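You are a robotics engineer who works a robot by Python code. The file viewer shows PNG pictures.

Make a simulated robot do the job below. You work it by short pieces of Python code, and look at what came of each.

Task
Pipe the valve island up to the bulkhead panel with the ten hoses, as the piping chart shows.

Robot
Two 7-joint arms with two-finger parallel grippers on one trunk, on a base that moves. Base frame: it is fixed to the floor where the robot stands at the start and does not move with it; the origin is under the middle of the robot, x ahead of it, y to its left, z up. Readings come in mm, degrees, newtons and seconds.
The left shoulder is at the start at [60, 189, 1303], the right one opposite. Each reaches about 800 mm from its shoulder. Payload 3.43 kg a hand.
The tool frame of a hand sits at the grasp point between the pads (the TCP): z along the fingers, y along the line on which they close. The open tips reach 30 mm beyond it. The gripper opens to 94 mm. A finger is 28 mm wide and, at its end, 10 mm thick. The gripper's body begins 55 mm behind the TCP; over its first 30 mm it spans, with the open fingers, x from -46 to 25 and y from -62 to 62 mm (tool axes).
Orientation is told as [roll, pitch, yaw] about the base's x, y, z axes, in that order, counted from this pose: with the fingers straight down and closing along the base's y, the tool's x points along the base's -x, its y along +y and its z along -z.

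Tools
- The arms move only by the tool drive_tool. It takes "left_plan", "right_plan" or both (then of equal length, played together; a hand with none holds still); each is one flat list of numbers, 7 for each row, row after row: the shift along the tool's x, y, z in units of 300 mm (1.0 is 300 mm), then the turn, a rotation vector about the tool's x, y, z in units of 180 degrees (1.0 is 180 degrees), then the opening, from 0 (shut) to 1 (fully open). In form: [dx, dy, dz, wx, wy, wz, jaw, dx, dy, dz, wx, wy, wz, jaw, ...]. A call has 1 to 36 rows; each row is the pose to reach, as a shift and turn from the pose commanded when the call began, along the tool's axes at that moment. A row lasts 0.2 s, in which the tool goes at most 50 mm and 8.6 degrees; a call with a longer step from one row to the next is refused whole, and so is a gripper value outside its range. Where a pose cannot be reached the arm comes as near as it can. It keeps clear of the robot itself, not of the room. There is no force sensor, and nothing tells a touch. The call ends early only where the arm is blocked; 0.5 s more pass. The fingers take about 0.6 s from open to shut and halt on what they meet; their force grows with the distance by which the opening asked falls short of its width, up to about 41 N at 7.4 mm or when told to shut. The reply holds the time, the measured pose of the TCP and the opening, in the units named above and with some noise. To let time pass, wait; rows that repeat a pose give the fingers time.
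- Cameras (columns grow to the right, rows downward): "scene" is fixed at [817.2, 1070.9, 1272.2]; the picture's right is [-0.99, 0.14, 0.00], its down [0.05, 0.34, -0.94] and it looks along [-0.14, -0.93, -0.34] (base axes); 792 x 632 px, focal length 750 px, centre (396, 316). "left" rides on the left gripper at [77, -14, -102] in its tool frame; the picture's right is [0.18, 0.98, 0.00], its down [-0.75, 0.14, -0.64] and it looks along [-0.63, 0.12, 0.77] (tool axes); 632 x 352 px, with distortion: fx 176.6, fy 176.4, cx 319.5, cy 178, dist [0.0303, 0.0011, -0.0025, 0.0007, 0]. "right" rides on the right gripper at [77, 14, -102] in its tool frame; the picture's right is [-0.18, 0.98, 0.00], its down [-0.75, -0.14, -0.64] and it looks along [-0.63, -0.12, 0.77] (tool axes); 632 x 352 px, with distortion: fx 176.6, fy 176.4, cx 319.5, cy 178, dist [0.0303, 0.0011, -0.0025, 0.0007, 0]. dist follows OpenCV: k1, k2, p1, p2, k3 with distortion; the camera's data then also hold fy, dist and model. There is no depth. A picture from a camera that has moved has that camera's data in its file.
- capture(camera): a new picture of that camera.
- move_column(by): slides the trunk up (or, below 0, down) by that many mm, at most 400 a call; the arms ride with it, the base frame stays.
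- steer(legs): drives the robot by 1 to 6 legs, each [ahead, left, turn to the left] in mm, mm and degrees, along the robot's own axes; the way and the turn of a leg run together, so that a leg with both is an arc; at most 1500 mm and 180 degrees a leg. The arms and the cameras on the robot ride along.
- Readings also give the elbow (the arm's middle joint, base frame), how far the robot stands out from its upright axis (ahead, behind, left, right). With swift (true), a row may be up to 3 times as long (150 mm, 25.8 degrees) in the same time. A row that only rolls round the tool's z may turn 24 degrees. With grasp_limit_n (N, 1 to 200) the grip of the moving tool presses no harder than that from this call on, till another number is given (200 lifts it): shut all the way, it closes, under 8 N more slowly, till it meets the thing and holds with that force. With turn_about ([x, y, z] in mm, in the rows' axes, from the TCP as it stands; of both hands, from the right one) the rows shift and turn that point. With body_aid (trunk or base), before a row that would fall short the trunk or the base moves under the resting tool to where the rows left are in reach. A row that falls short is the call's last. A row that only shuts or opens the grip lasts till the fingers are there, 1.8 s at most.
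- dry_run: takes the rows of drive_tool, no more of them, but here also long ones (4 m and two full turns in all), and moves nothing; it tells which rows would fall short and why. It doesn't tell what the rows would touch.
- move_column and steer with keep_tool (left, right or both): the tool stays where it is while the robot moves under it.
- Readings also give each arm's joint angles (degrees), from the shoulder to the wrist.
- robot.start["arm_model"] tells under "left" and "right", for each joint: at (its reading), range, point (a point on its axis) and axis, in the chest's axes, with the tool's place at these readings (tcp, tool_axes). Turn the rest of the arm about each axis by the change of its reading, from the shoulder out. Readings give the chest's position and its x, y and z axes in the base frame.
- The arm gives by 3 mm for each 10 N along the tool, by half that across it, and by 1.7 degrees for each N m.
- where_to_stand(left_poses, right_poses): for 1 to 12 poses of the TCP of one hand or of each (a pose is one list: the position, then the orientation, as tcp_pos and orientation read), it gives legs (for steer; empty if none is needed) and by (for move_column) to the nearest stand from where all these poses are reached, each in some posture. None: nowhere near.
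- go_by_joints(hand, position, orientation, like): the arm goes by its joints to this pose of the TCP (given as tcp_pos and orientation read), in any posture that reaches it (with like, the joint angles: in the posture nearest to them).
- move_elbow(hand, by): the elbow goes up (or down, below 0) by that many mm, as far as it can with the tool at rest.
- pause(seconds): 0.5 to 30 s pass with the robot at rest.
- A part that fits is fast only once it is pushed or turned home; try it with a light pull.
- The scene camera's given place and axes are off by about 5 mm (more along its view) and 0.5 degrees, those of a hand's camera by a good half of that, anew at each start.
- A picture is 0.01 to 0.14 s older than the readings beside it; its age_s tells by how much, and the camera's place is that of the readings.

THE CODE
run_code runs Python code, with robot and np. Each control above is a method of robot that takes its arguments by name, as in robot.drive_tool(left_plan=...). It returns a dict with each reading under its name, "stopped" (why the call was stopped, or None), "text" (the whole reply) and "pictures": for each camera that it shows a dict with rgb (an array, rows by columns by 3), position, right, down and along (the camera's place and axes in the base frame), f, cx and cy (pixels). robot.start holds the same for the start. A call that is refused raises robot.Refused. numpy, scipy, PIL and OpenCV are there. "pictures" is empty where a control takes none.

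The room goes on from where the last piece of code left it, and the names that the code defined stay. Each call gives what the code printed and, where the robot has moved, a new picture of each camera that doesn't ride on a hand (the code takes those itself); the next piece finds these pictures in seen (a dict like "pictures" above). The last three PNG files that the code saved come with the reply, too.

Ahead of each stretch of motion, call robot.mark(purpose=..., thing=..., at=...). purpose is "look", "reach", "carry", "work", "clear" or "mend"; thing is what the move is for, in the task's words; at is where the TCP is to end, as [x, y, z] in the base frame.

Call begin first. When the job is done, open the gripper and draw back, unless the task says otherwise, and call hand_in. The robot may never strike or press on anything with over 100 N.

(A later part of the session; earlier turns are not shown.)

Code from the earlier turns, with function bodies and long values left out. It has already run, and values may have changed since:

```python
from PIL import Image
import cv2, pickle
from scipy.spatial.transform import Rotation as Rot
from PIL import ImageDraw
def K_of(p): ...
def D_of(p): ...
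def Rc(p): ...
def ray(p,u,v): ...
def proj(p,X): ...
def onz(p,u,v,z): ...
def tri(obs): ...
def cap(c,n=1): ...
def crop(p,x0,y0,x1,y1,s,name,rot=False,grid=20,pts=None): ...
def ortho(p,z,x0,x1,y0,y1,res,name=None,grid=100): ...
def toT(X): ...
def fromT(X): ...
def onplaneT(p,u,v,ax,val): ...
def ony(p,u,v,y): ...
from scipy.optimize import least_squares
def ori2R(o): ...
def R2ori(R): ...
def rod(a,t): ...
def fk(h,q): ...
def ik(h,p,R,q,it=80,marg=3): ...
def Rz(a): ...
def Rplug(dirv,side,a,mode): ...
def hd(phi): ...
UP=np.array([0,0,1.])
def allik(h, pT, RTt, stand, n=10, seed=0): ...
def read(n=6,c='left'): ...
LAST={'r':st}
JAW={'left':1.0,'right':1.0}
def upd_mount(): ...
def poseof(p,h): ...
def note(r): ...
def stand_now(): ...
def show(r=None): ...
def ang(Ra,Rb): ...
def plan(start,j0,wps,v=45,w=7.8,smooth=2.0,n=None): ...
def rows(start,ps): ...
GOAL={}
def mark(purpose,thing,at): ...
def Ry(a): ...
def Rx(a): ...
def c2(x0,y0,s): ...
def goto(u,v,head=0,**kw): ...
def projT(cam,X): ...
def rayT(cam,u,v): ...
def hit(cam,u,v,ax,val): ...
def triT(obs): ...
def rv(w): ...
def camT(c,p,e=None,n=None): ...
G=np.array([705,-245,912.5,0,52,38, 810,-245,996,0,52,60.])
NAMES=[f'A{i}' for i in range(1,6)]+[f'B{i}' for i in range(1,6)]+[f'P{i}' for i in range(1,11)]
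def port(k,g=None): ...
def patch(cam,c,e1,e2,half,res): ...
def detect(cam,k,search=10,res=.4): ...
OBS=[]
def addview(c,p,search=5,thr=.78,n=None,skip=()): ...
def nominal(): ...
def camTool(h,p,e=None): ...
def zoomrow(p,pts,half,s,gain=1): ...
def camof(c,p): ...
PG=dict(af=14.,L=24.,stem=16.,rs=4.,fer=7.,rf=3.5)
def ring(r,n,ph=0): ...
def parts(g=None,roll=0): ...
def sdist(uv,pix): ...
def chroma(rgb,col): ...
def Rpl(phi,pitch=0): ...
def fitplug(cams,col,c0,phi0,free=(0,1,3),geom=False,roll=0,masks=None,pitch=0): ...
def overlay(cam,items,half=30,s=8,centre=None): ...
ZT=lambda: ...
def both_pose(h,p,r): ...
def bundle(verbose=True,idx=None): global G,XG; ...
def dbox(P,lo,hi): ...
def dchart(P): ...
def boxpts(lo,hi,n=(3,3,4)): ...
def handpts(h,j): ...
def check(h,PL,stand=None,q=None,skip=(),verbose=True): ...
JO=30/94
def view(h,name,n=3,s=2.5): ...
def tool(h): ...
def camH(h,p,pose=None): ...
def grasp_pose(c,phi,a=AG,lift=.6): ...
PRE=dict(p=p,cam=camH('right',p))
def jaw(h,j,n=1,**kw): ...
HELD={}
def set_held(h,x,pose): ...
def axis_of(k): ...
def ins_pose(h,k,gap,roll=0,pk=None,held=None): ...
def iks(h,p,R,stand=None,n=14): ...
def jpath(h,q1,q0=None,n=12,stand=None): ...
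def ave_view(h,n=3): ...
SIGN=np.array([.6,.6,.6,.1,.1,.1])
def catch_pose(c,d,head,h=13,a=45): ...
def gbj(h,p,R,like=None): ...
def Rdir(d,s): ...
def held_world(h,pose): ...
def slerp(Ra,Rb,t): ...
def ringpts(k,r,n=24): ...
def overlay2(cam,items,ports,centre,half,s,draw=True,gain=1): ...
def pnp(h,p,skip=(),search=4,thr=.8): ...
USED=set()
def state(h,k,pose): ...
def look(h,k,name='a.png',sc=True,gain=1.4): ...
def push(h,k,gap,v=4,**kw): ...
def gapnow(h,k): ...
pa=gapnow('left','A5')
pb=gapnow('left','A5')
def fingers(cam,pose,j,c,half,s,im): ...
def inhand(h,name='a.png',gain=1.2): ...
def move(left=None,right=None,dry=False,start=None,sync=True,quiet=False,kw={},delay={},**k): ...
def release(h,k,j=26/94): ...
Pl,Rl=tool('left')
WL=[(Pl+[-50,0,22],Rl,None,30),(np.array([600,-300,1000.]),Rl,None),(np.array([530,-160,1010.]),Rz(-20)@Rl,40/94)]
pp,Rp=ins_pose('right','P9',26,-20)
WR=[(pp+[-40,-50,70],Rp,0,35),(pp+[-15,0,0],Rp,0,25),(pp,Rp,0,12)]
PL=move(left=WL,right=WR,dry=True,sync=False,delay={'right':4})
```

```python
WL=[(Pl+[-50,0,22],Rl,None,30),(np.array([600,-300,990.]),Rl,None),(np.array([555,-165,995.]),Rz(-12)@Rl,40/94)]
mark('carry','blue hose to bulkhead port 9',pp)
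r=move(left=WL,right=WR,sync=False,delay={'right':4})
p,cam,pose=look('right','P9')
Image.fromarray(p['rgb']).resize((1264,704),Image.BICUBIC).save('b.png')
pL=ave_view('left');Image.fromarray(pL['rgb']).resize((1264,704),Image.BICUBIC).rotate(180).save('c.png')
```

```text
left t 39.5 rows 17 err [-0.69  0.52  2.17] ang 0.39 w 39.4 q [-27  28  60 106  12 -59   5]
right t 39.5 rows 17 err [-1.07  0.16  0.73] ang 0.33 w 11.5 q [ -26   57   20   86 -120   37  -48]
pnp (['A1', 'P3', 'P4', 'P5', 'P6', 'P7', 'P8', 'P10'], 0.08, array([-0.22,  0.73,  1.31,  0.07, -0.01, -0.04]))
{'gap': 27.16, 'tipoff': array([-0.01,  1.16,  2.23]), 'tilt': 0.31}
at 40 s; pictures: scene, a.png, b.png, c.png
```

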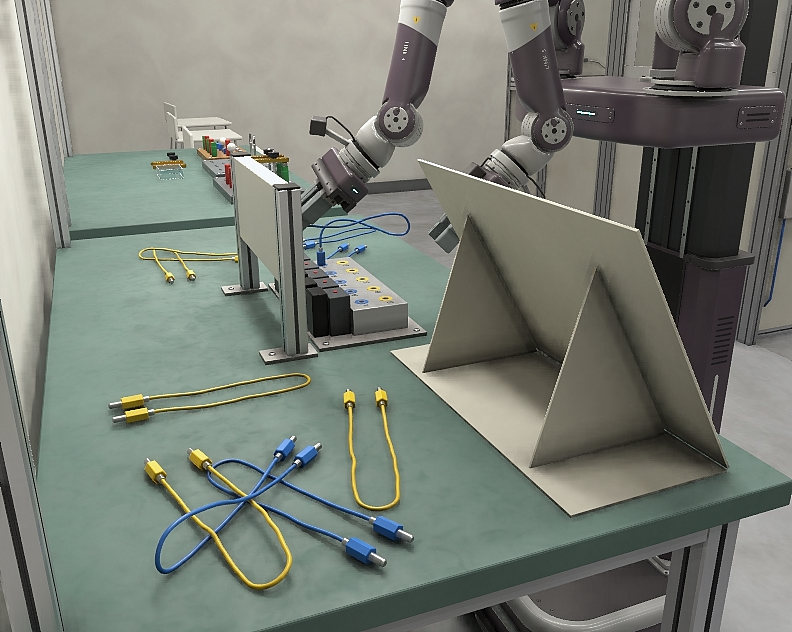

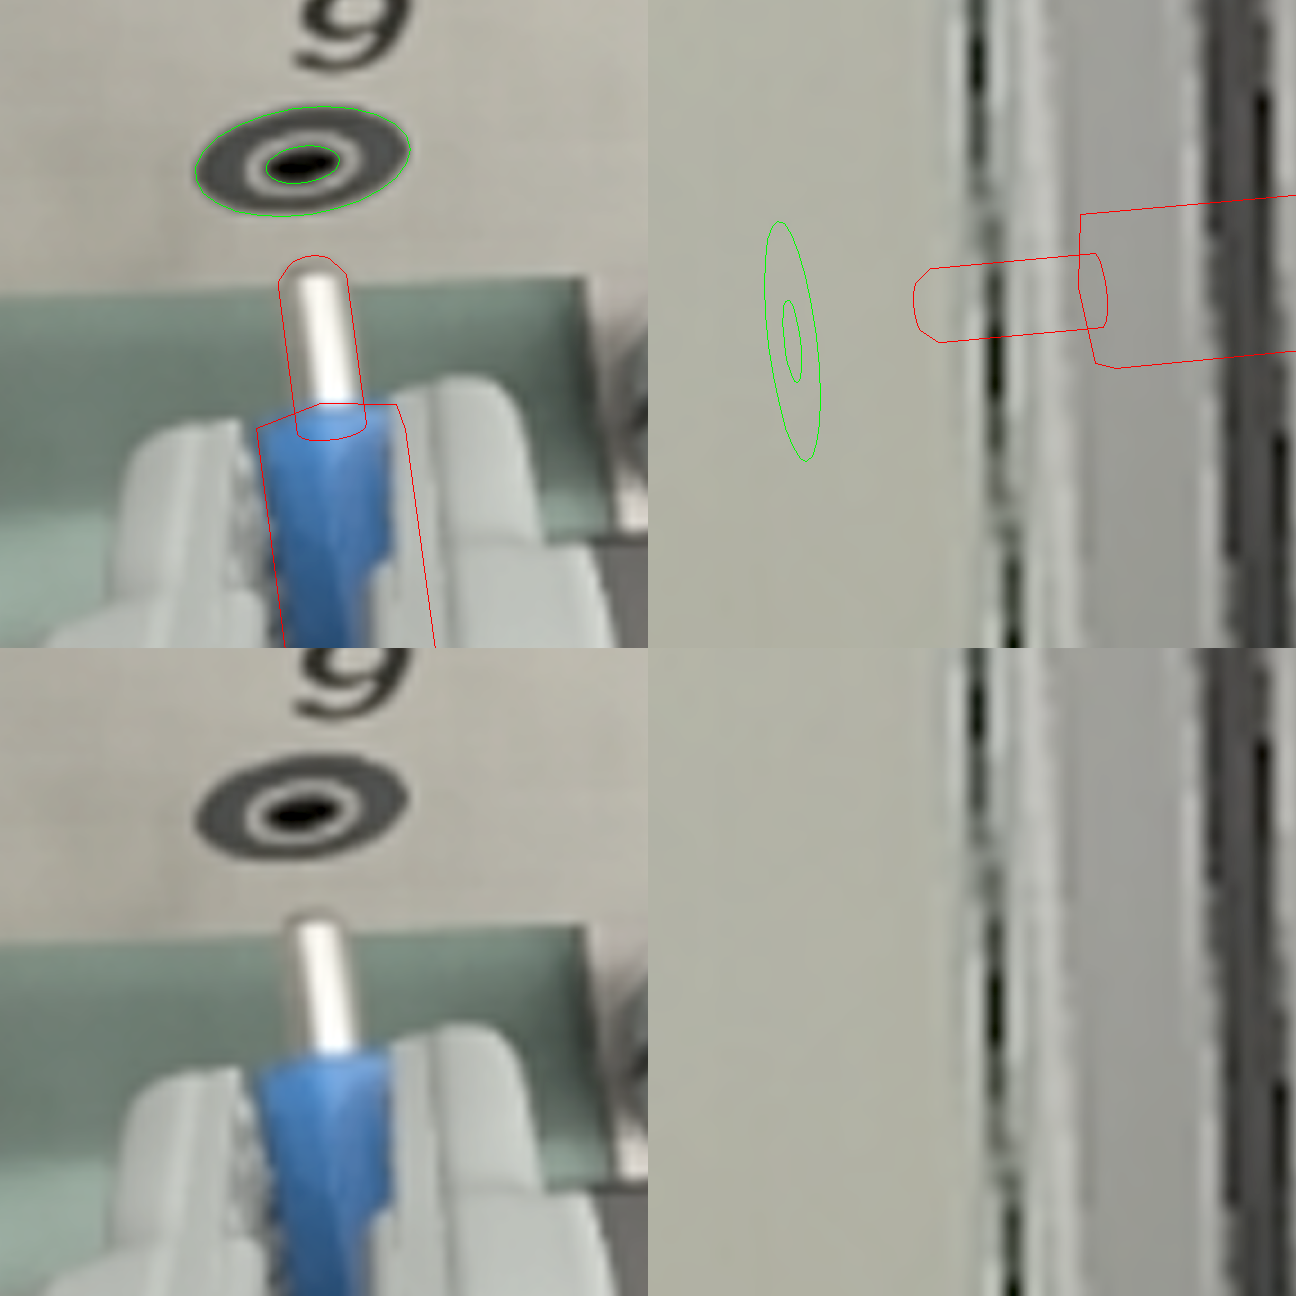

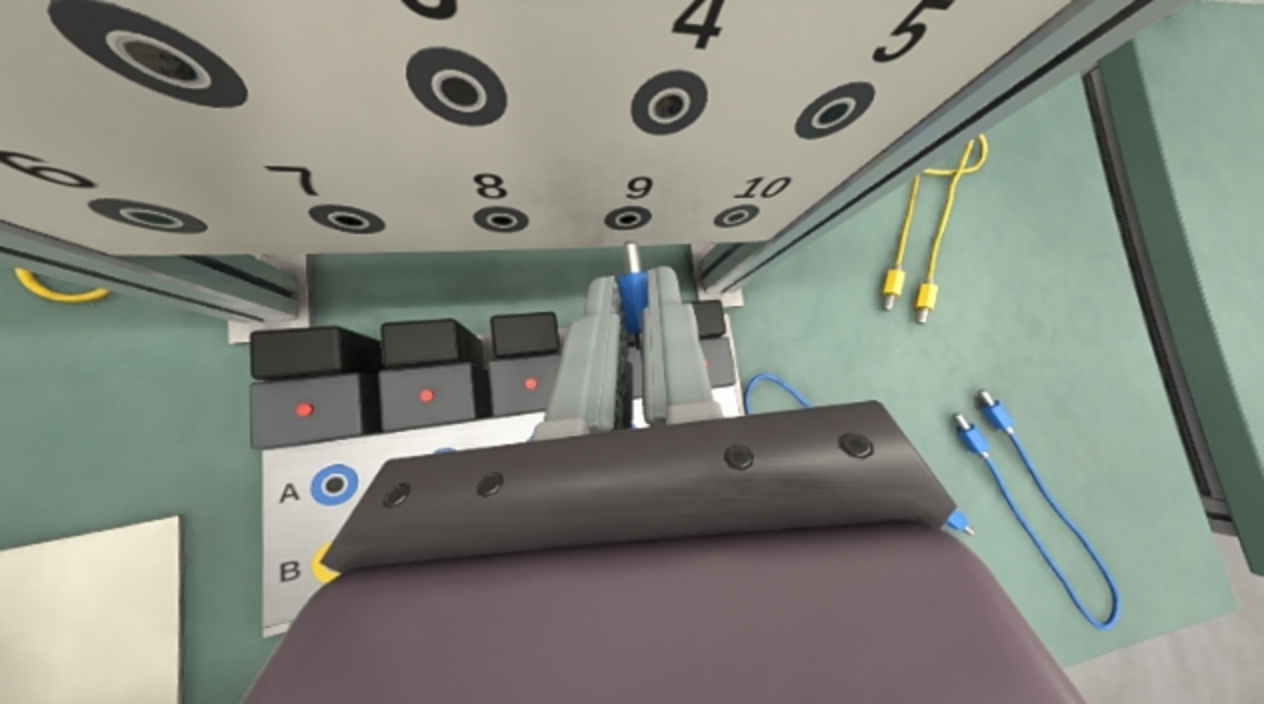

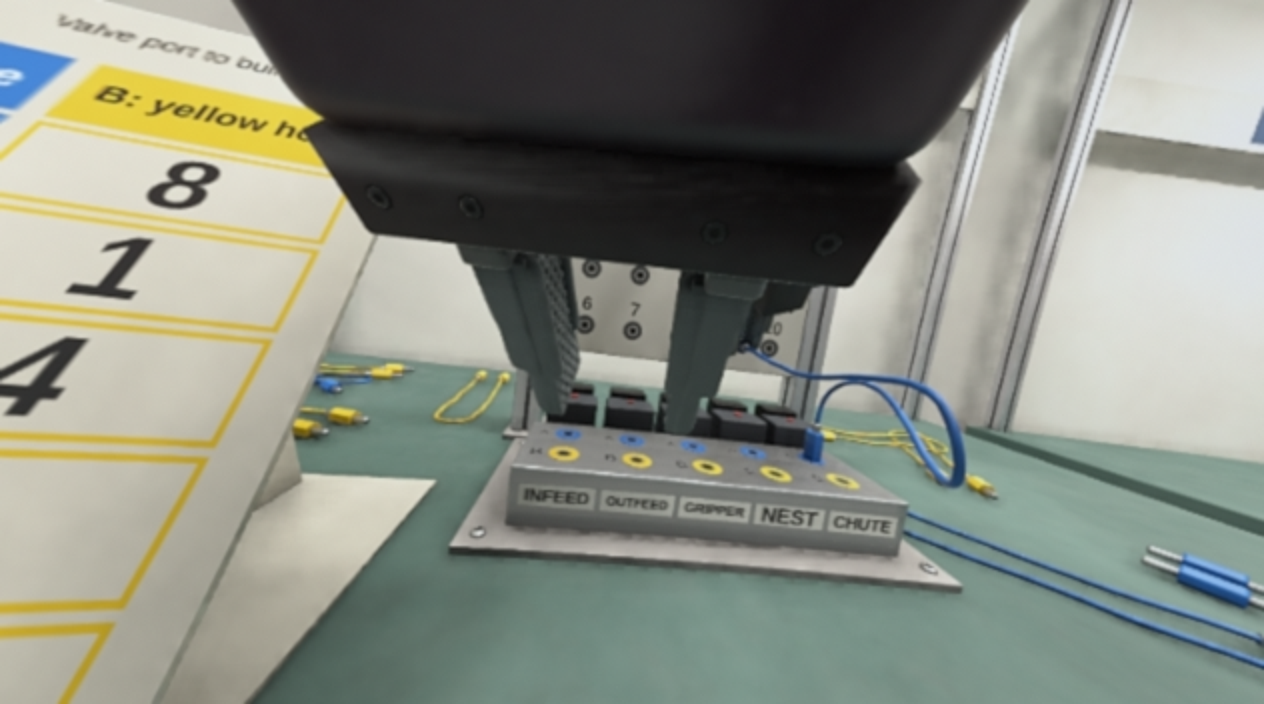

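```python
print(addview('right',p,4,thr=.85),addview('left',pL,4,thr=.85,skip=('A5',)));bundle(False)
print([(o['c'],o['n']) for o in OBS[-2:]])
cam,pose,info=pnp('right',p);print(info,state('right','P9',pose))
mark('work','blue hose plug into bulkhead port 9',ins_pose('right','P9',0,-20)[0])
r=move(right=[(*ins_pose('right','P9',20,-20),0,5),(*ins_pose('right','P9',8,-20),0,5)],start={'right':pose},smooth=1)
q=gapnow('right','P9')
Image.fromarray(np.hstack([overlay2(q[1],[held_world('right',q[2])],['P9'],port('P9')-[14,0,0],30,11,d,1.0) for d in (True,False)])).save('a.png')
```

```text
['A1', 'P3', 'P4', 'P5', 'P6', 'P7', 'P8', 'P9', 'P10'] ['B1', 'B2', 'P7']
G [ 708.94 -248.75  905.55    0.45   51.94   37.93  811.76 -248.    988.93    0.49   51.97   60.  ] 
sd [0.52 0.28 0.63 0.05 0.04 0.05 0.54 0.31 0.62 0.05 0.04 0.06]
XG [ 13.75 -13.68  29.47  47.91  24.29 -64.6  -39.29 -21.55  21.63  39.35] grip res 0.7
scene [-1.14 -0.89  2.1  -0.43 -0.26  0.22] sd [1.83 1.88 1.49 0.09 0.09 0.08]
left [-1.55 -4.16  2.6   0.14 -0.33  0.13] sd [0.19 0.47 0.59 0.05 0.06 0.04]
right [ 0.89 -1.52  4.04  0.05  0.18  0.03] sd [0.19 0.46 0.59 0.06 0.06 0.05]
[('right', array([-0.28,  0.6 ,  0.9 ,  0.06,  0.03, -0.04])), ('left', array([ 0.  , -0.37, -0.47, -0.05,  0.04,  0.  ]))]
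(['A1', 'P3', 'P4', 'P5', 'P6', 'P7', 'P8', 'P9', 'P10'], 0.07, array([-0.28,  0.59,  0.9 ,  0.06,  0.03, -0.04])) {'gap': 27.29, 'tipoff': array([-0.01,  1.11,  2.06]), 'tilt': 0.27}
right t 41.0 rows 5 err [-1.55  0.03  0.8 ] ang 0.1 w 11.5 q [ -24   60   17   82 -118   36  -52]
   cmd gap 8.0 {'gap': 10.55, 'tipoff': array([-0.  ,  0.02, -0.1 ]), 'tilt': 0.09} 8 0.24
at 41 s; pictures: scene, a.png
```

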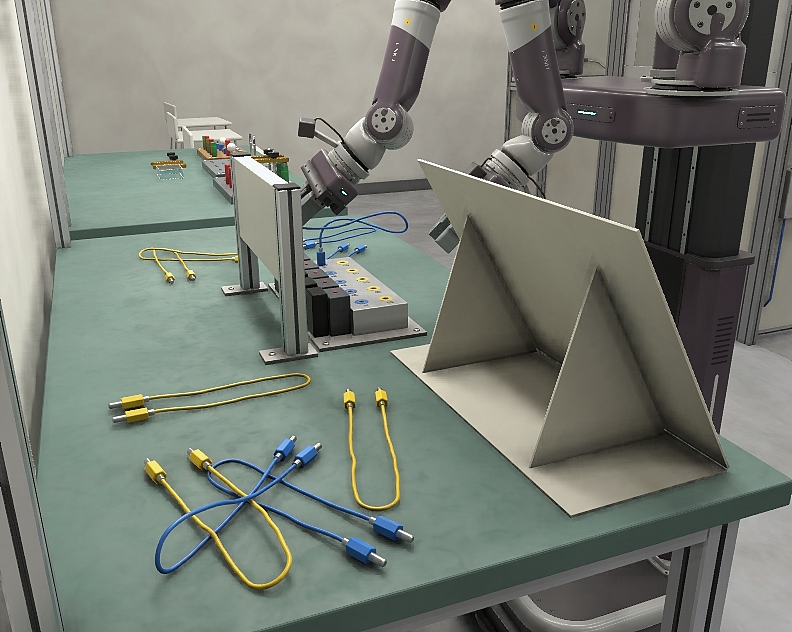

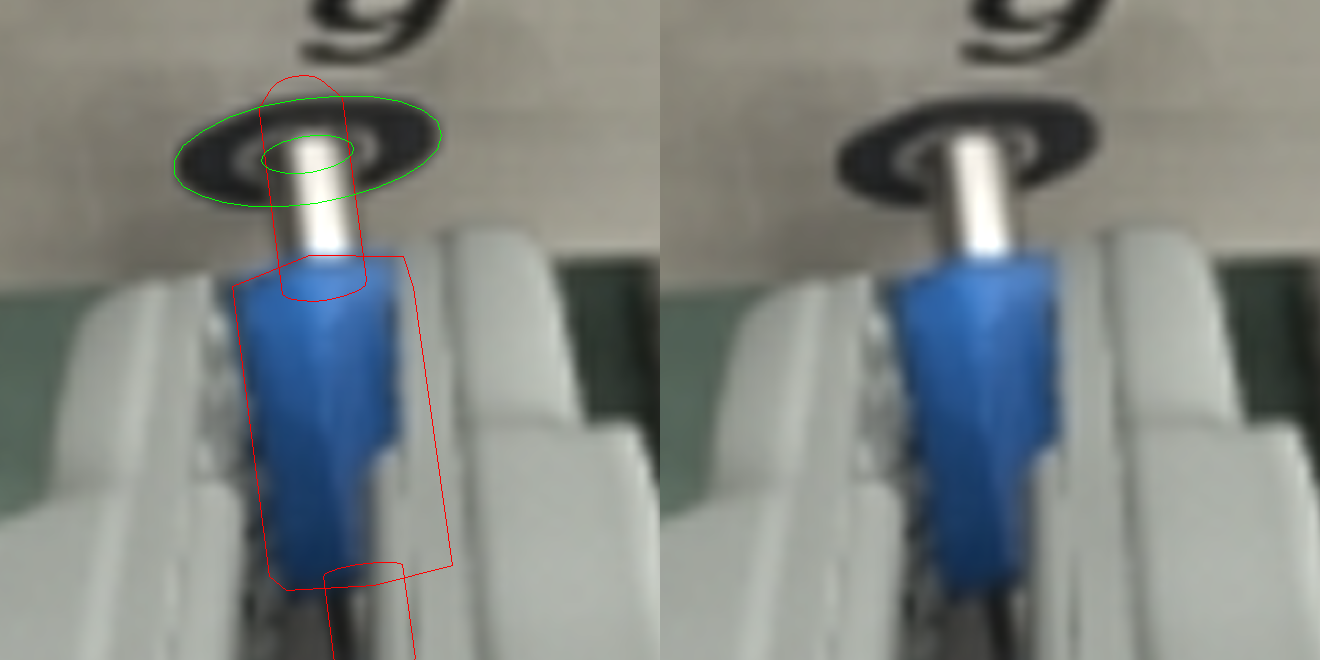

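```python
r=push('right','P9',-6.5);pa=gapnow('right','P9')
if state('right','P9',pa[2])['gap']<1.2:
    r=push('right','P9',4);pb=gapnow('right','P9')
else: pb=pa
Image.fromarray(np.vstack([np.hstack([overlay2(q[1],[held_world('right',q[2])],['P9'],port('P9')-[14,0,0],30,11,d,1.2) for q in(pa,pb)]) for d in (True,False)])).save('a.png')
```

```text
right t 42.3 rows 5 err [-5.65  0.5   0.64] ang 0.39 w 11.5 q [ -24   62   15   80 -115   34  -56]
   cmd gap -6.5 {'gap': 1.28, 'tipoff': array([-0.  ,  0.58,  0.48]), 'tilt': 0.45} 4 0.53
at 42 s; pictures: scene, a.png
```

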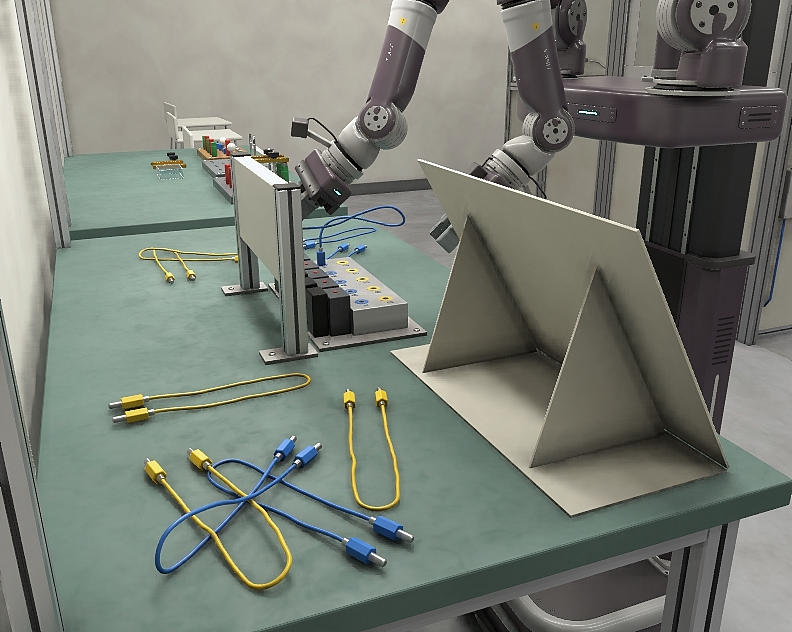

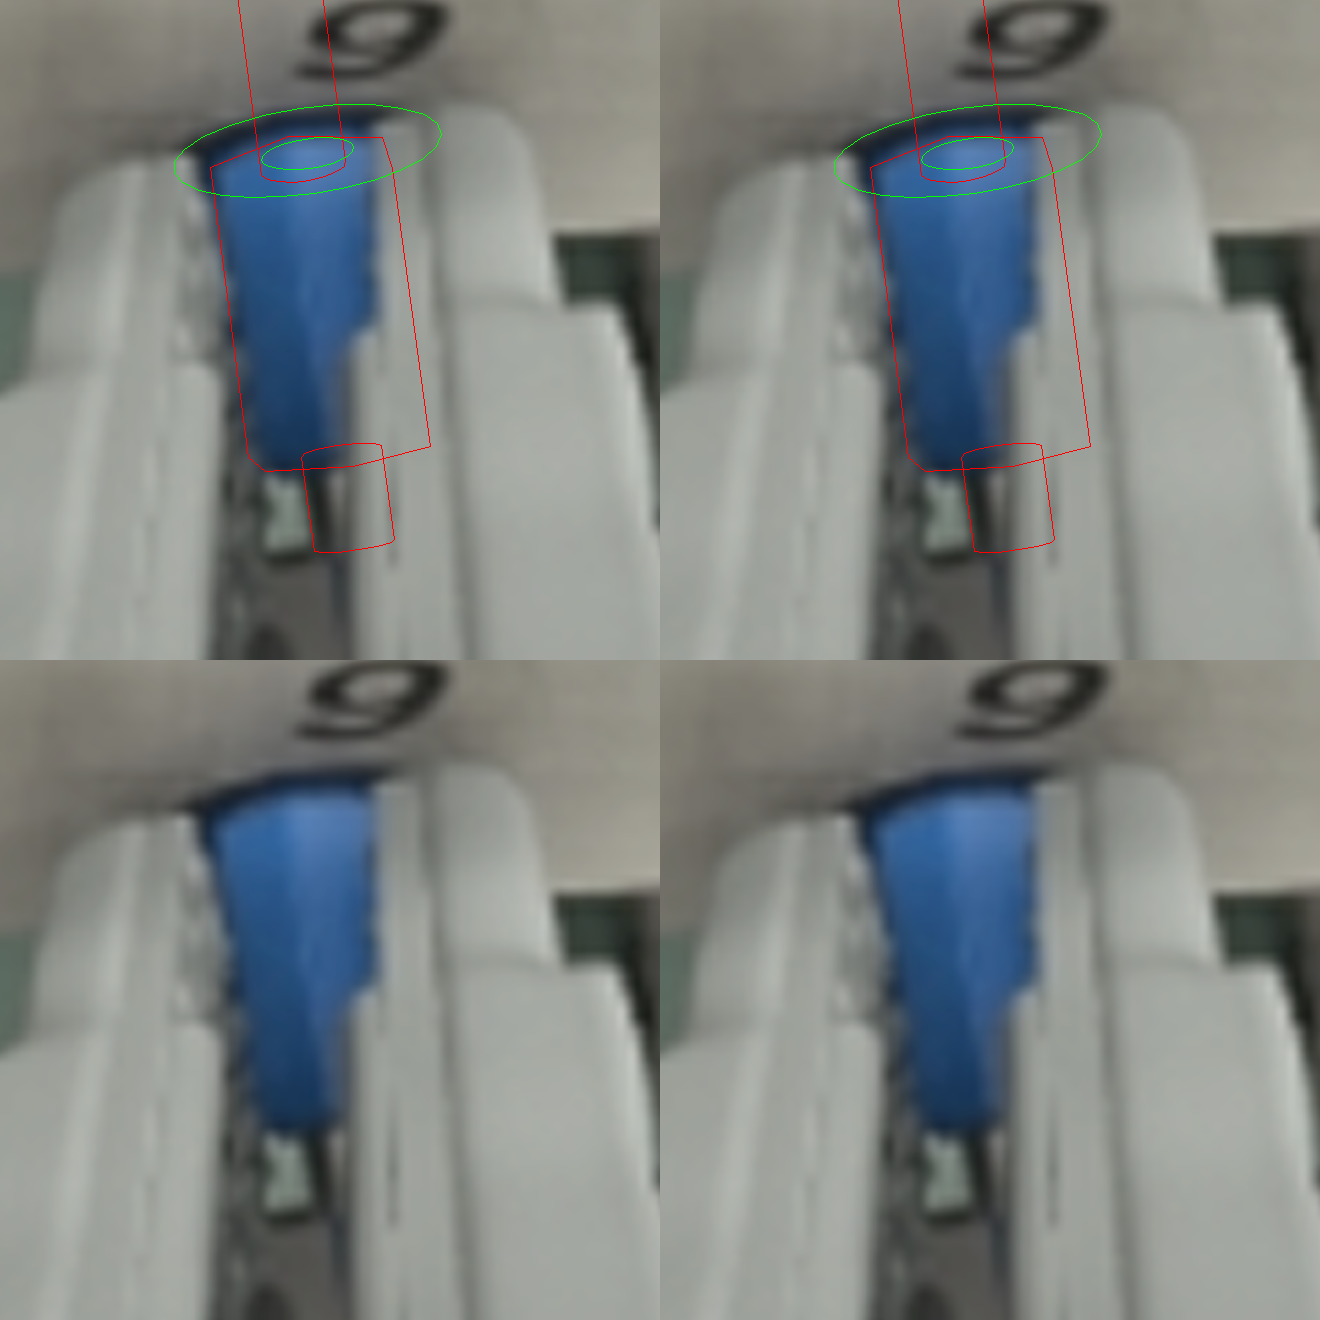

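```python
def fullov(cam,name,ks=None,s=2.4):
    im=Image.fromarray(cam[2]['rgb']).resize((int(632*s),int(352*s)),Image.BICUBIC);d=ImageDraw.Draw(im)
    for k in ks or NAMES:
        if ((port(k)-cam[0])@cam[1])[2]<15: continue
        d.line([tuple(q) for q in (projT(cam,ringpts(k,10.5))+.5)*s],fill='lime')
    im.save(name)
def edges(cam,k,search=2.5,n=36):
    """outer edge points of a port's ring, as pixels"""
    c=port(k);nrm=-axis_of(k)
    if (cam[0]-c)@nrm<15 or ((c-cam[0])@cam[1])[2]<20: return np.zeros((0,2))
    e1=hd(G[3]+90);e2=UP if k[0]=='P' else hd(G[3]);t=np.arange(n)*2*np.pi/n;rr=np.arange(6.4,15.01,.1)
    D=np.outer(np.cos(t),e1)+np.outer(np.sin(t),e2);X=c+D[:,None,:]*rr[None,:,None]
    uv=projT(cam,X.reshape(-1,3)).reshape(n,len(rr),2).astype(np.float32);H,Wd=cam[2]['rgb'].shape[:2]
    im=cv2.remap(cam[2]['rgb'].astype(np.float32),uv[...,0],uv[...,1],cv2.INTER_CUBIC)
    f=-im.mean(2) if k[0]=='P' else (im[...,2]-im[...,0] if k[0]=='A' else (im[...,0]+im[...,1])/2-im[...,2])
    out=[]
    for i in range(n):
        if uv[i].min()<1 or uv[i,:,0].max()>Wd-2 or uv[i,:,1].max()>H-2: continue
        if np.linalg.norm(uv[i,-1]-uv[i,0])<3.5: continue
        a=f[i,(rr>7.4)&(rr<8.8)].mean();ob=(rr>12.6)&(rr<14.2);b=f[i,ob].mean()
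        if a-b<(18 if k[0]=='P' else 25) or f[i,ob].std()>.15*(a-b): continue
        if k[0]=='P' and (np.ptp(im[i,ob].mean(0))>35 or a<.62*b): continue
        if k[0]!='P' and abs(b)>22: continue
        m=(a+b)/2;j=np.where((f[i,:-1]>=m)&(f[i,1:]<m)&(rr[:-1]>8.6)&(rr[:-1]<12.8))[0]
        if len(j)!=1: continue
        j=j[0];w=(f[i,j]-m)/(f[i,j]-f[i,j+1]);out.append(uv[i,j]*(1-w)+uv[i,j+1]*w)
    return np.array(out).reshape(-1,2)
def undist(p,uv):
    q=cv2.undistortPointsIter(np.array(uv,float).reshape(-1,1,2),K_of(p),D_of(p),None,None,(3,50,1e-9))[:,0];return np.c_[q,np.ones(len(q))]
def edge_res(cam,k,q,r0,g=None):
    ax=axis_of(k);c=port(k,g);D=q@cam[1].T;X=cam[0]+D*(((c-cam[0])@ax)/(D@ax))[:,None];v=X-c;v/=np.linalg.norm(v,axis=1)[:,None]
    a=projT(cam,X);b=projT(cam,c+v*r0);tn=projT(cam,c+v*r0+np.cross(ax,v)*.1)-b;tn/=np.linalg.norm(tn,axis=1)[:,None]
    e=(a-b)[:,0]*tn[:,1]-(a-b)[:,1]*tn[:,0];return np.abs(e)*np.sign(np.linalg.norm(X-c,axis=1)-r0)
def pnp(h,p,skip=(),n0=None):
    n=np.zeros(8) if n0 is None else np.r_[n0,0,0];E={};rms=0
    for it in range(2):
        cam=camT(h,p,n=n[:6]);E={k:edges(cam,k) for k in NAMES if k not in skip and k not in USED};E={k:undist(p,v) for k,v in E.items() if len(v)>=10}
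        if not E: break
        def raw(n):
            cam=camT(h,p,n=n[:6]);return np.concatenate([edge_res(cam,k,q,10.5)-n[6+(k[0]=='P')] for k,q in E.items()])
        def res(n):
            d=raw(n)/.25;return np.r_[np.sign(d)*np.sqrt(np.log1p(d*d))*.7,n[:6]/SIGN,n[6:]/.5]
        n=least_squares(res,n).x;rms=np.median(np.abs(raw(n)))*1.48
    cam=camT(h,p,n=n[:6]);t,Rm,_=camTool(h,p);R=cam[1]@Rm.T
    return cam,(cam[0]-R@t,R),({k:len(v) for k,v in E.items()},round(float(rms),2),n)
for nm,pp_ in(('gap27',p),('gap10',q[0]),('home',pa[0])):
    cam,pose,info=pnp('right',pp_,skip=('P9',));print(nm,info,state('right','P9',pose),'reading',state('right','P9',pp_['tool']))
fullov(cam,'a.png')
```

```text
gap27 ({'A1': 36, 'B1': 17, 'P2': 26, 'P3': 36, 'P4': 36, 'P5': 36, 'P6': 36, 'P7': 36, 'P8': 36, 'P10': 36}, 0.1, array([-0.32,  0.59,  0.92,  0.05,  0.03, -0.03, -0.16, -0.11])) {'gap': 27.33, 'tipoff': array([-0.01,  1.1 ,  2.08]), 'tilt': 0.27} reading {'gap': 26.93, 'tipoff': array([-0.  ,  0.41,  1.23]), 'tilt': 0.31}
gap10 ({'A1': 30, 'P2': 28, 'P3': 36, 'P4': 36, 'P5': 36, 'P6': 36, 'P7': 36, 'P8': 36, 'P10': 33}, 0.11, array([-0.97,  0.16, -0.94, -0.03,  0.01, -0.08, -0.24, -0.07])) {'gap': 10.57, 'tipoff': array([-0.  ,  0.01, -0.08]), 'tilt': 0.11} reading {'gap': 9.53, 'tipoff': array([ 0.  , -0.01,  0.86]), 'tilt': 0.06}
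home ({'A1': 20, 'P2': 28, 'P3': 36, 'P4': 36, 'P5': 36, 'P6': 35, 'P7': 35, 'P8': 34, 'P10': 30}, 0.13, array([-1.73, -0.45, -0.25,  0.03,  0.03, -0.01, -0.22, -0.03])) {'gap': 1.12, 'tipoff': array([-0.  ,  0.03,  0.06]), 'tilt': 0.4} reading {'gap': -0.71, 'tipoff': array([-0.  ,  0.4 ,  0.37]), 'tilt': 0.36}
at 42 s; pictures: a.png
```

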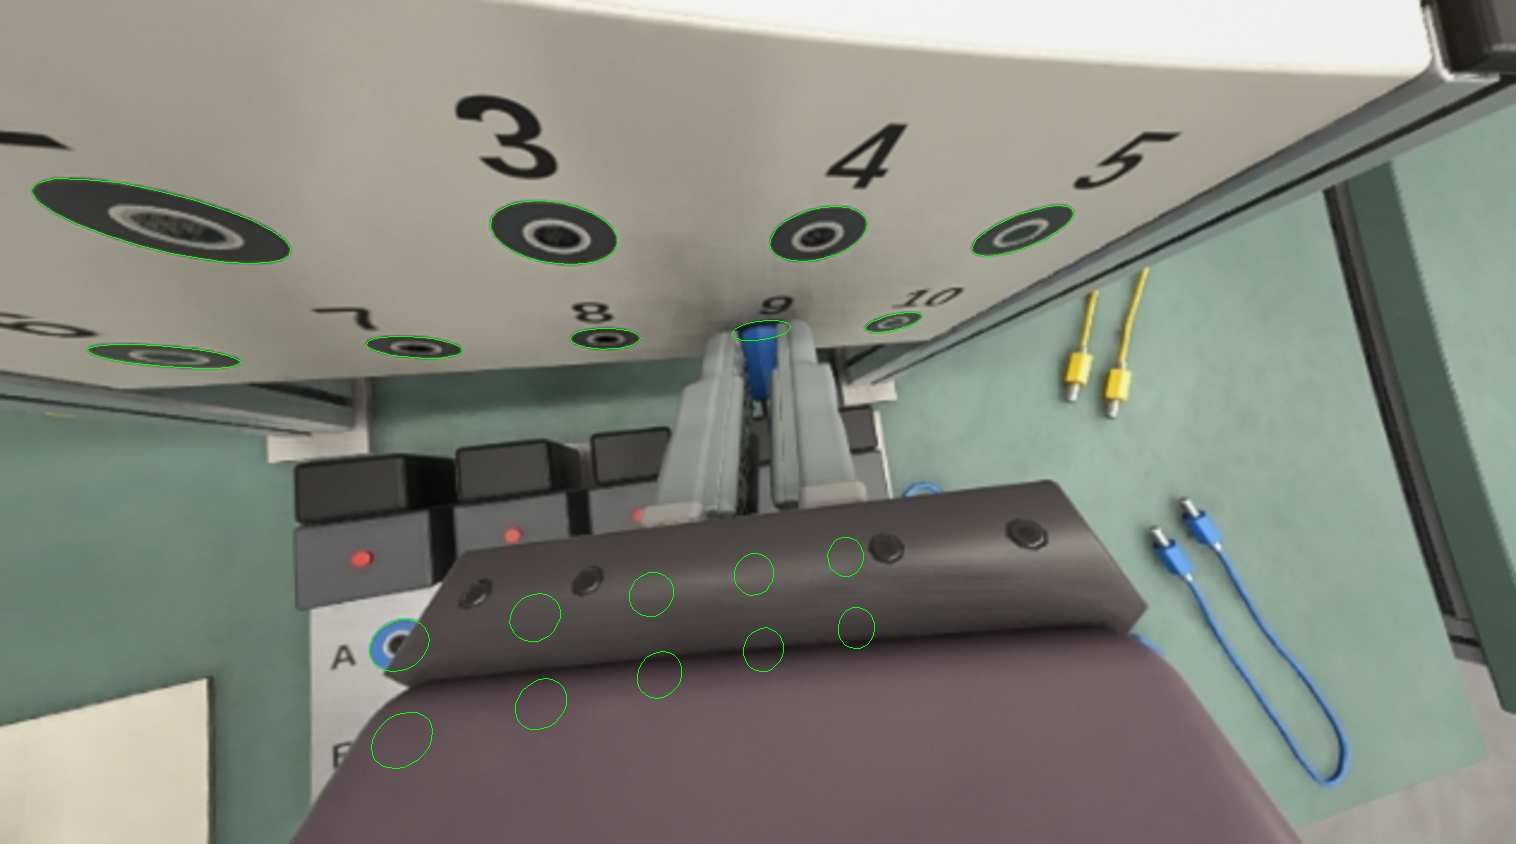

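```python
def gapnow(h,k):
    p=ave_view(h,2);cam,pose,info=pnp(h,p,skip=(k,));s=state(h,k,pose);print('   cmd gap',state(h,k,GOAL[h])['gap'],s,'rings',len(info[0]),info[1],'reading',state(h,k,p['tool'])['gap']);return p,cam,pose
pa=(pa[0],cam,pose)
r=push('right','P9',5.);pb=gapnow('right','P9')
def pair(h,k,qs,name='a.png',gain=1.2):
    Image.fromarray(np.vstack([np.hstack([overlay2(q[1],[held_world(h,q[2])],[k],port(k)-14*axis_of(k),28,10,d,gain) for q in qs]) for d in (True,False)])).save(name)
pair('right','P9',(pa,pb))
```

```text
right t 43.3 rows 4 err [4.73 0.05 0.07] ang 0.23 w 11.5 q [ -24   60   17   81 -117   35  -54]
   cmd gap 5.0 {'gap': 0.61, 'tipoff': array([-0.  ,  0.06,  0.18]), 'tilt': 0.21} rings 9 0.12 reading 0.19
at 43 s; pictures: scene, a.png
```

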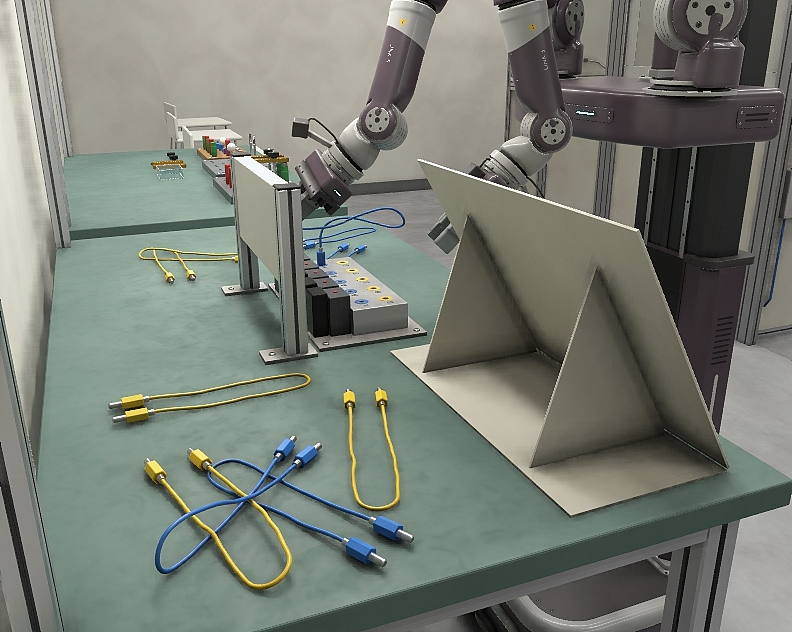

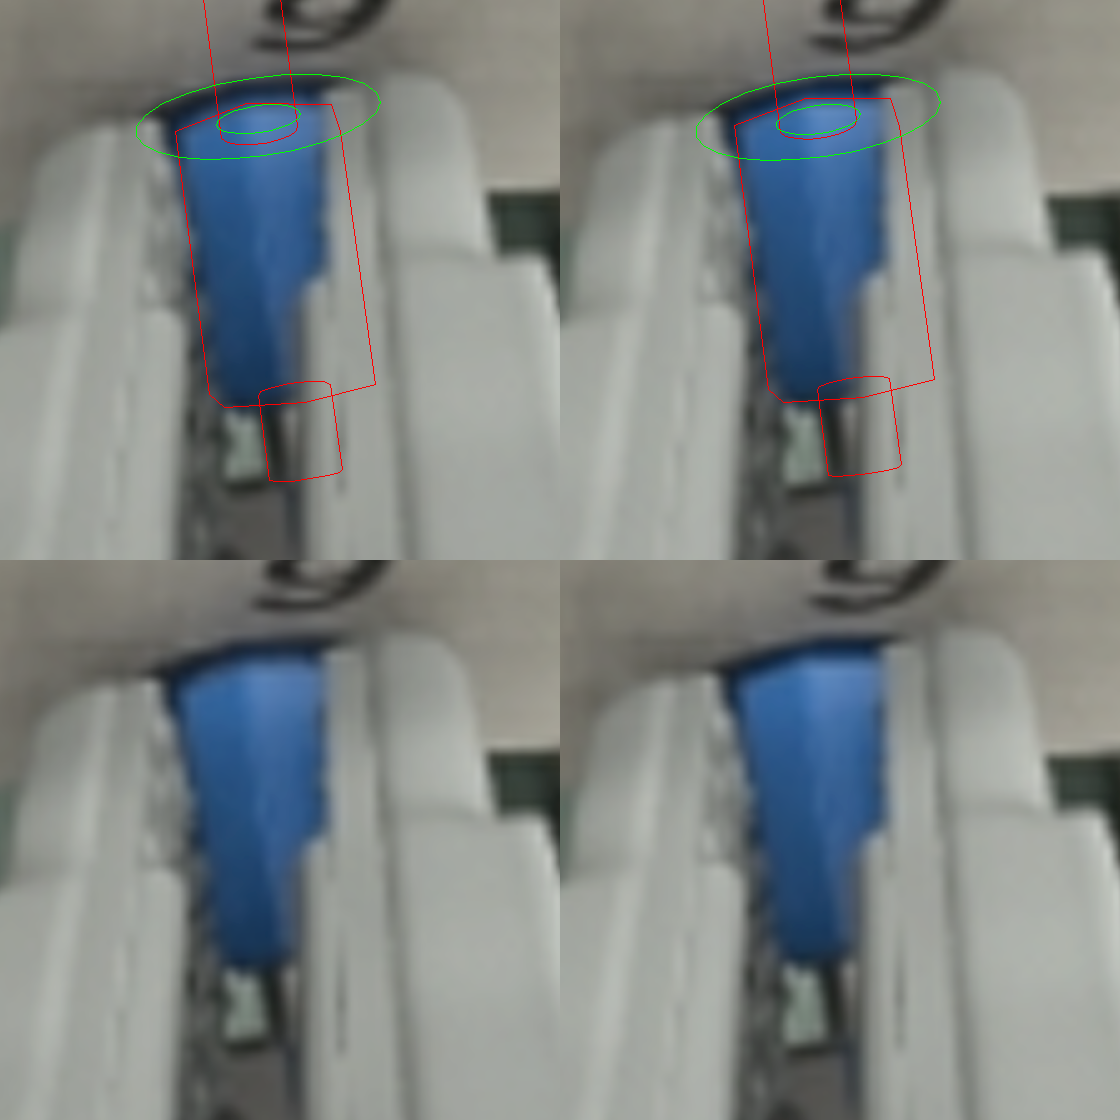

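```python
PG.update(L=23.,stem=15.7)
KC=np.array([-13.7,0,29.4])
def grasp_pose(c,phi,a=45,mode='P',lift=.8,clear=None):
    if clear is None: clear=1.8 if a<80 else 3
    R=Rplug(hd(phi),UP,a,mode);back=27.4*np.sin(np.radians(a))+clear-PG['L']/2
    k=np.array([c[0],c[1],ZT()+lift])-back*hd(phi);return k-R@(KC*[1 if mode=='P' else -1,1,1]),R
def ins_pose(h,k,gap,roll=0,held=None):
    H=held or HELD[h];d=axis_of(k);s=(UP if k[0]=='P' else -hd(G[3]));s=Rot.from_rotvec(d*np.radians(roll)).apply(s)
    a=np.degrees(np.arctan2(H['d'][0],H['d'][2]));R=Rplug(d,s,abs(a),'P' if a>0 else 'M')
    c=port(k)-d*(gap+PG['L']/2);return c-R@H['c'],R
ZC=lambda:ZT()+8.0
def from_pts(cam,tip,fer):
    t=hit(cam,*tip,2,ZC());f=hit(cam,*fer,2,ZC());d=(t-f)/np.linalg.norm(t-f);return (t+f)/2-4.2*d,float(np.degrees(np.arctan2(d[1],d[0])))
cP=camH('right',PRE['p'],None) if False else PRE['cam']
PLUGS={}
for n,col,tip,fer in[('B4a','blue',(793,128),(735,214)),('B4b','blue',(727,88),(671,173)),('B5a','blue',(524,111),(598,48)),('Y5a','yellow',(347,243),(264,214)),('Y5b','yellow',(371,174),(285,147)),('Y4a','yellow',(116,437),(116,348)),('Y4b','yellow',(46,447),(44,362))]:
    c,ph=from_pts(cP,np.array(tip)/2.5-.3,np.array(fer)/2.5-.3);x,e=fitplug([cP],col,c,ph);PLUGS[n]=(x[:3],x[3]);print(n,c,round(ph),x[:4],round(e,2))
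c,ph=PLUGS['B4a'];pg,Rg=grasp_pose(c,ph,90,'M');print(pg,iks('right',pg,Rg))
mark('clear','blue hose plug in bulkhead port 9',pg+[0,0,45])
release('right','P9')
Pr,Rr=tool('right')
WR=[(Pr-45*Rr[:,2]+[0,0,15],Rr,None,30),(np.array([680,-370,1120.]),slerp(Rr,Rg,.3),None),(np.array([600,-520,1040.]),slerp(Rr,Rg,.9),JO),(pg+[0,0,45],Rg,JO)]
PL=move(right=WR,dry=True);print(check('right',PL['right']+[(pg,Rg,JO)]).round()[::2])
```

```text
B4a [ 570.3  -557.7   867.55] -132 [ 570.64 -557.51  867.55 -133.19] 0.06
B4b [ 598.52 -583.56  867.55] -132 [ 598.33 -583.14  867.55 -132.82] 0.07
B5a [ 657.88 -628.83  867.55] 30 [ 657.75 -627.95  867.55   26.98] 0.15
Y5a [ 807.66 -577.57  867.55] 153 [ 807.86 -576.89  867.55  159.81] 0.2
Y5b [ 793.24 -611.26  867.55] 154 [ 791.48 -609.46  867.55  158.73] 0.13
Y4a [ 909.7  -509.24  867.55] 91 [ 909.89 -507.62  867.55   90.2 ] 0.18
Y4b [ 948.65 -508.08  867.55] 93 [ 947.03 -506.45  867.55   89.11] 0.16
[ 574.2  -553.72  889.75] [[21, 65, 16, 95, 0, 4, 112]]
right released 25.7 None
14 rows: right hand would fall short: row 11, 12, 13, 14 (row 11: joint 5 at its end (1 is at the shoulder); short by 28.0 mm and 4.0 degrees; another posture of the arm reaches the last pose; with body_aid the robot looks for a place from which the rows are in reach)
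right ik worst 4.1 end q [  22   79  -12  111 -163   -1  -85] near: [(('fing', 'table'), 0, 14), (('fing', 'panel'), 4, 0)]
[[ -24.   60.   16.   82. -116.   35.  -55.]
 [ -26.   49.   19.   92. -116.   34.  -54.]
 [ -17.   33.   20.  108. -125.   23.  -58.]
 [  -5.   27.   21.  114. -137.   10.  -65.]
 [   8.   37.   10.  118. -152.   -1.  -72.]
 [  17.   57.  -12.  124. -163.   -7.  -77.]
 [  21.   70.  -12.  118. -163.   -4.  -84.]
 [  22.   79.  -12.  111. -163.   -1.  -85.]]
at 44 s; pictures: scene
```

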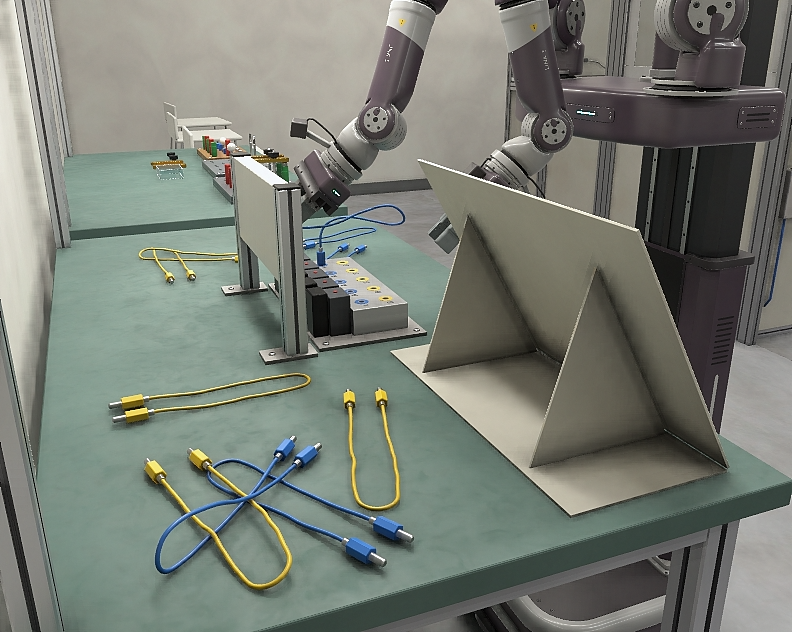

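```python
for a in(45,55):
    pg,Rg=grasp_pose(c:=PLUGS['B4a'][0],PLUGS['B4a'][1],a,'P');print(pg,iks('right',pg,Rg))
    WR=[(Pr-45*Rr[:,2]+[0,0,15],Rr,None,30),(np.array([680,-380,1120.]),slerp(Rr,Rg,.3),None),(np.array([600,-515,1030.]),slerp(Rr,Rg,.85),JO),(pg+[0,0,45],Rg,JO)]
    PL=move(right=WR,dry=True);qs=check('right',PL['right']+[(pg,Rg,JO)]);print(qs.round()[::3])
```

```text
[ 584.86 -542.36  890.82] [[2, 76, 32, 45, 144, -65, 158]]
22 rows: right hand would fall short: row 12, 13, 14, 15, 16, 17, 18, 19, 20, 21, 22 (row 12: joint 3, 6 at its end (1 is at the shoulder); short by 7.0 mm and 4.0 degrees; another posture of the arm reaches the last pose; with body_aid the robot looks for a place from which the rows are in reach)
right ik worst 18.2 end q [  2  99 -25  89 -40  54 -15] near: [(('fing', 'table'), 0, 22), (('fing', 'panel'), 4, 0)]
[[ -24.   60.   16.   82. -116.   35.  -55.]
 [ -28.   48.   18.   93. -108.   40.  -52.]
 [ -27.   42.   17.   99.  -90.   48.  -48.]
 [ -25.   57.  -10.  115.  -78.   54.  -39.]
 [ -19.   62.  -12.  113.  -67.   54.  -31.]
 [ -12.   72.  -25.  116.  -57.   54.  -24.]
 [  -3.   79.  -25.  109.  -47.   54.  -18.]
 [   2.   91.  -25.   97.  -40.   54.  -15.]]
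[ 583.22 -544.11  892.29] [[5, 75, 17, 70, -37, 48, -19], [5, 67, 35, 56, 145, -51, 158]]
22 rows: every row is in reach
right ik worst 0.1 end q [  5  76  15  72 -37  48 -18] near: [(('fing', 'table'), 0, 22), (('fing', 'panel'), 4, 0)]
[[ -24.   60.   16.   82. -116.   35.  -55.]
 [ -27.   48.   18.   93. -108.   39.  -52.]
 [ -27.   41.   17.  100.  -90.   46.  -47.]
 [ -23.   41.   17.  101.  -76.   50.  -41.]
 [ -18.   46.   17.   97.  -64.   52.  -34.]
 [ -11.   50.   16.   93.  -53.   53.  -28.]
 [  -1.   56.   16.   88.  -43.   51.  -23.]
 [   5.   68.   15.   79.  -37.   48.  -19.]]
at 44 s; pictures: scene
```

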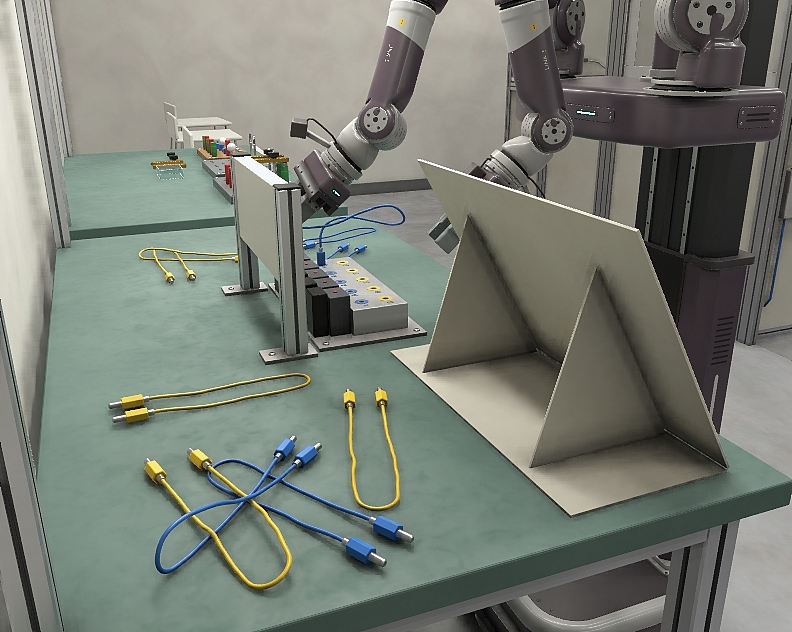

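```python
_plan=plan
def plan(start,j0,wps,hold=1,n=None,**k):
    o=_plan(start,j0,wps,n=(n-hold if n else None),**k);return o+[o[-1]]*hold
def measure_plug(h,col,c,ph,name='a.png',extra=()):
    p=ave_view(h);cam=camT(h,p);x,e=fitplug([cam],col,c,ph);print('plug',x[:4],'rms',round(e,3))
    im=overlay2(cam,[(x[:3],Rpl(x[3]))],[],x[:3],44,8)
    Image.fromarray(np.hstack([np.array(Image.fromarray(p['rgb']).resize((1264,704),Image.BICUBIC)),im])[:, :]).resize((1574,563)).save(name);return x,p
mark('reach','second blue hose, first plug',pg)
r=move(right=WR)
x,p=measure_plug('right','blue',*PLUGS['B4a'])
```

```text
right t 49.6 rows 23 err [-0.98  0.51 -0.14] ang 0.21 w 29.8 q [  5  66  18  78 -37  48 -19]
plug [ 570.97 -557.37  867.55 -138.15] rms 0.067
at 50 s; pictures: scene, a.png
```

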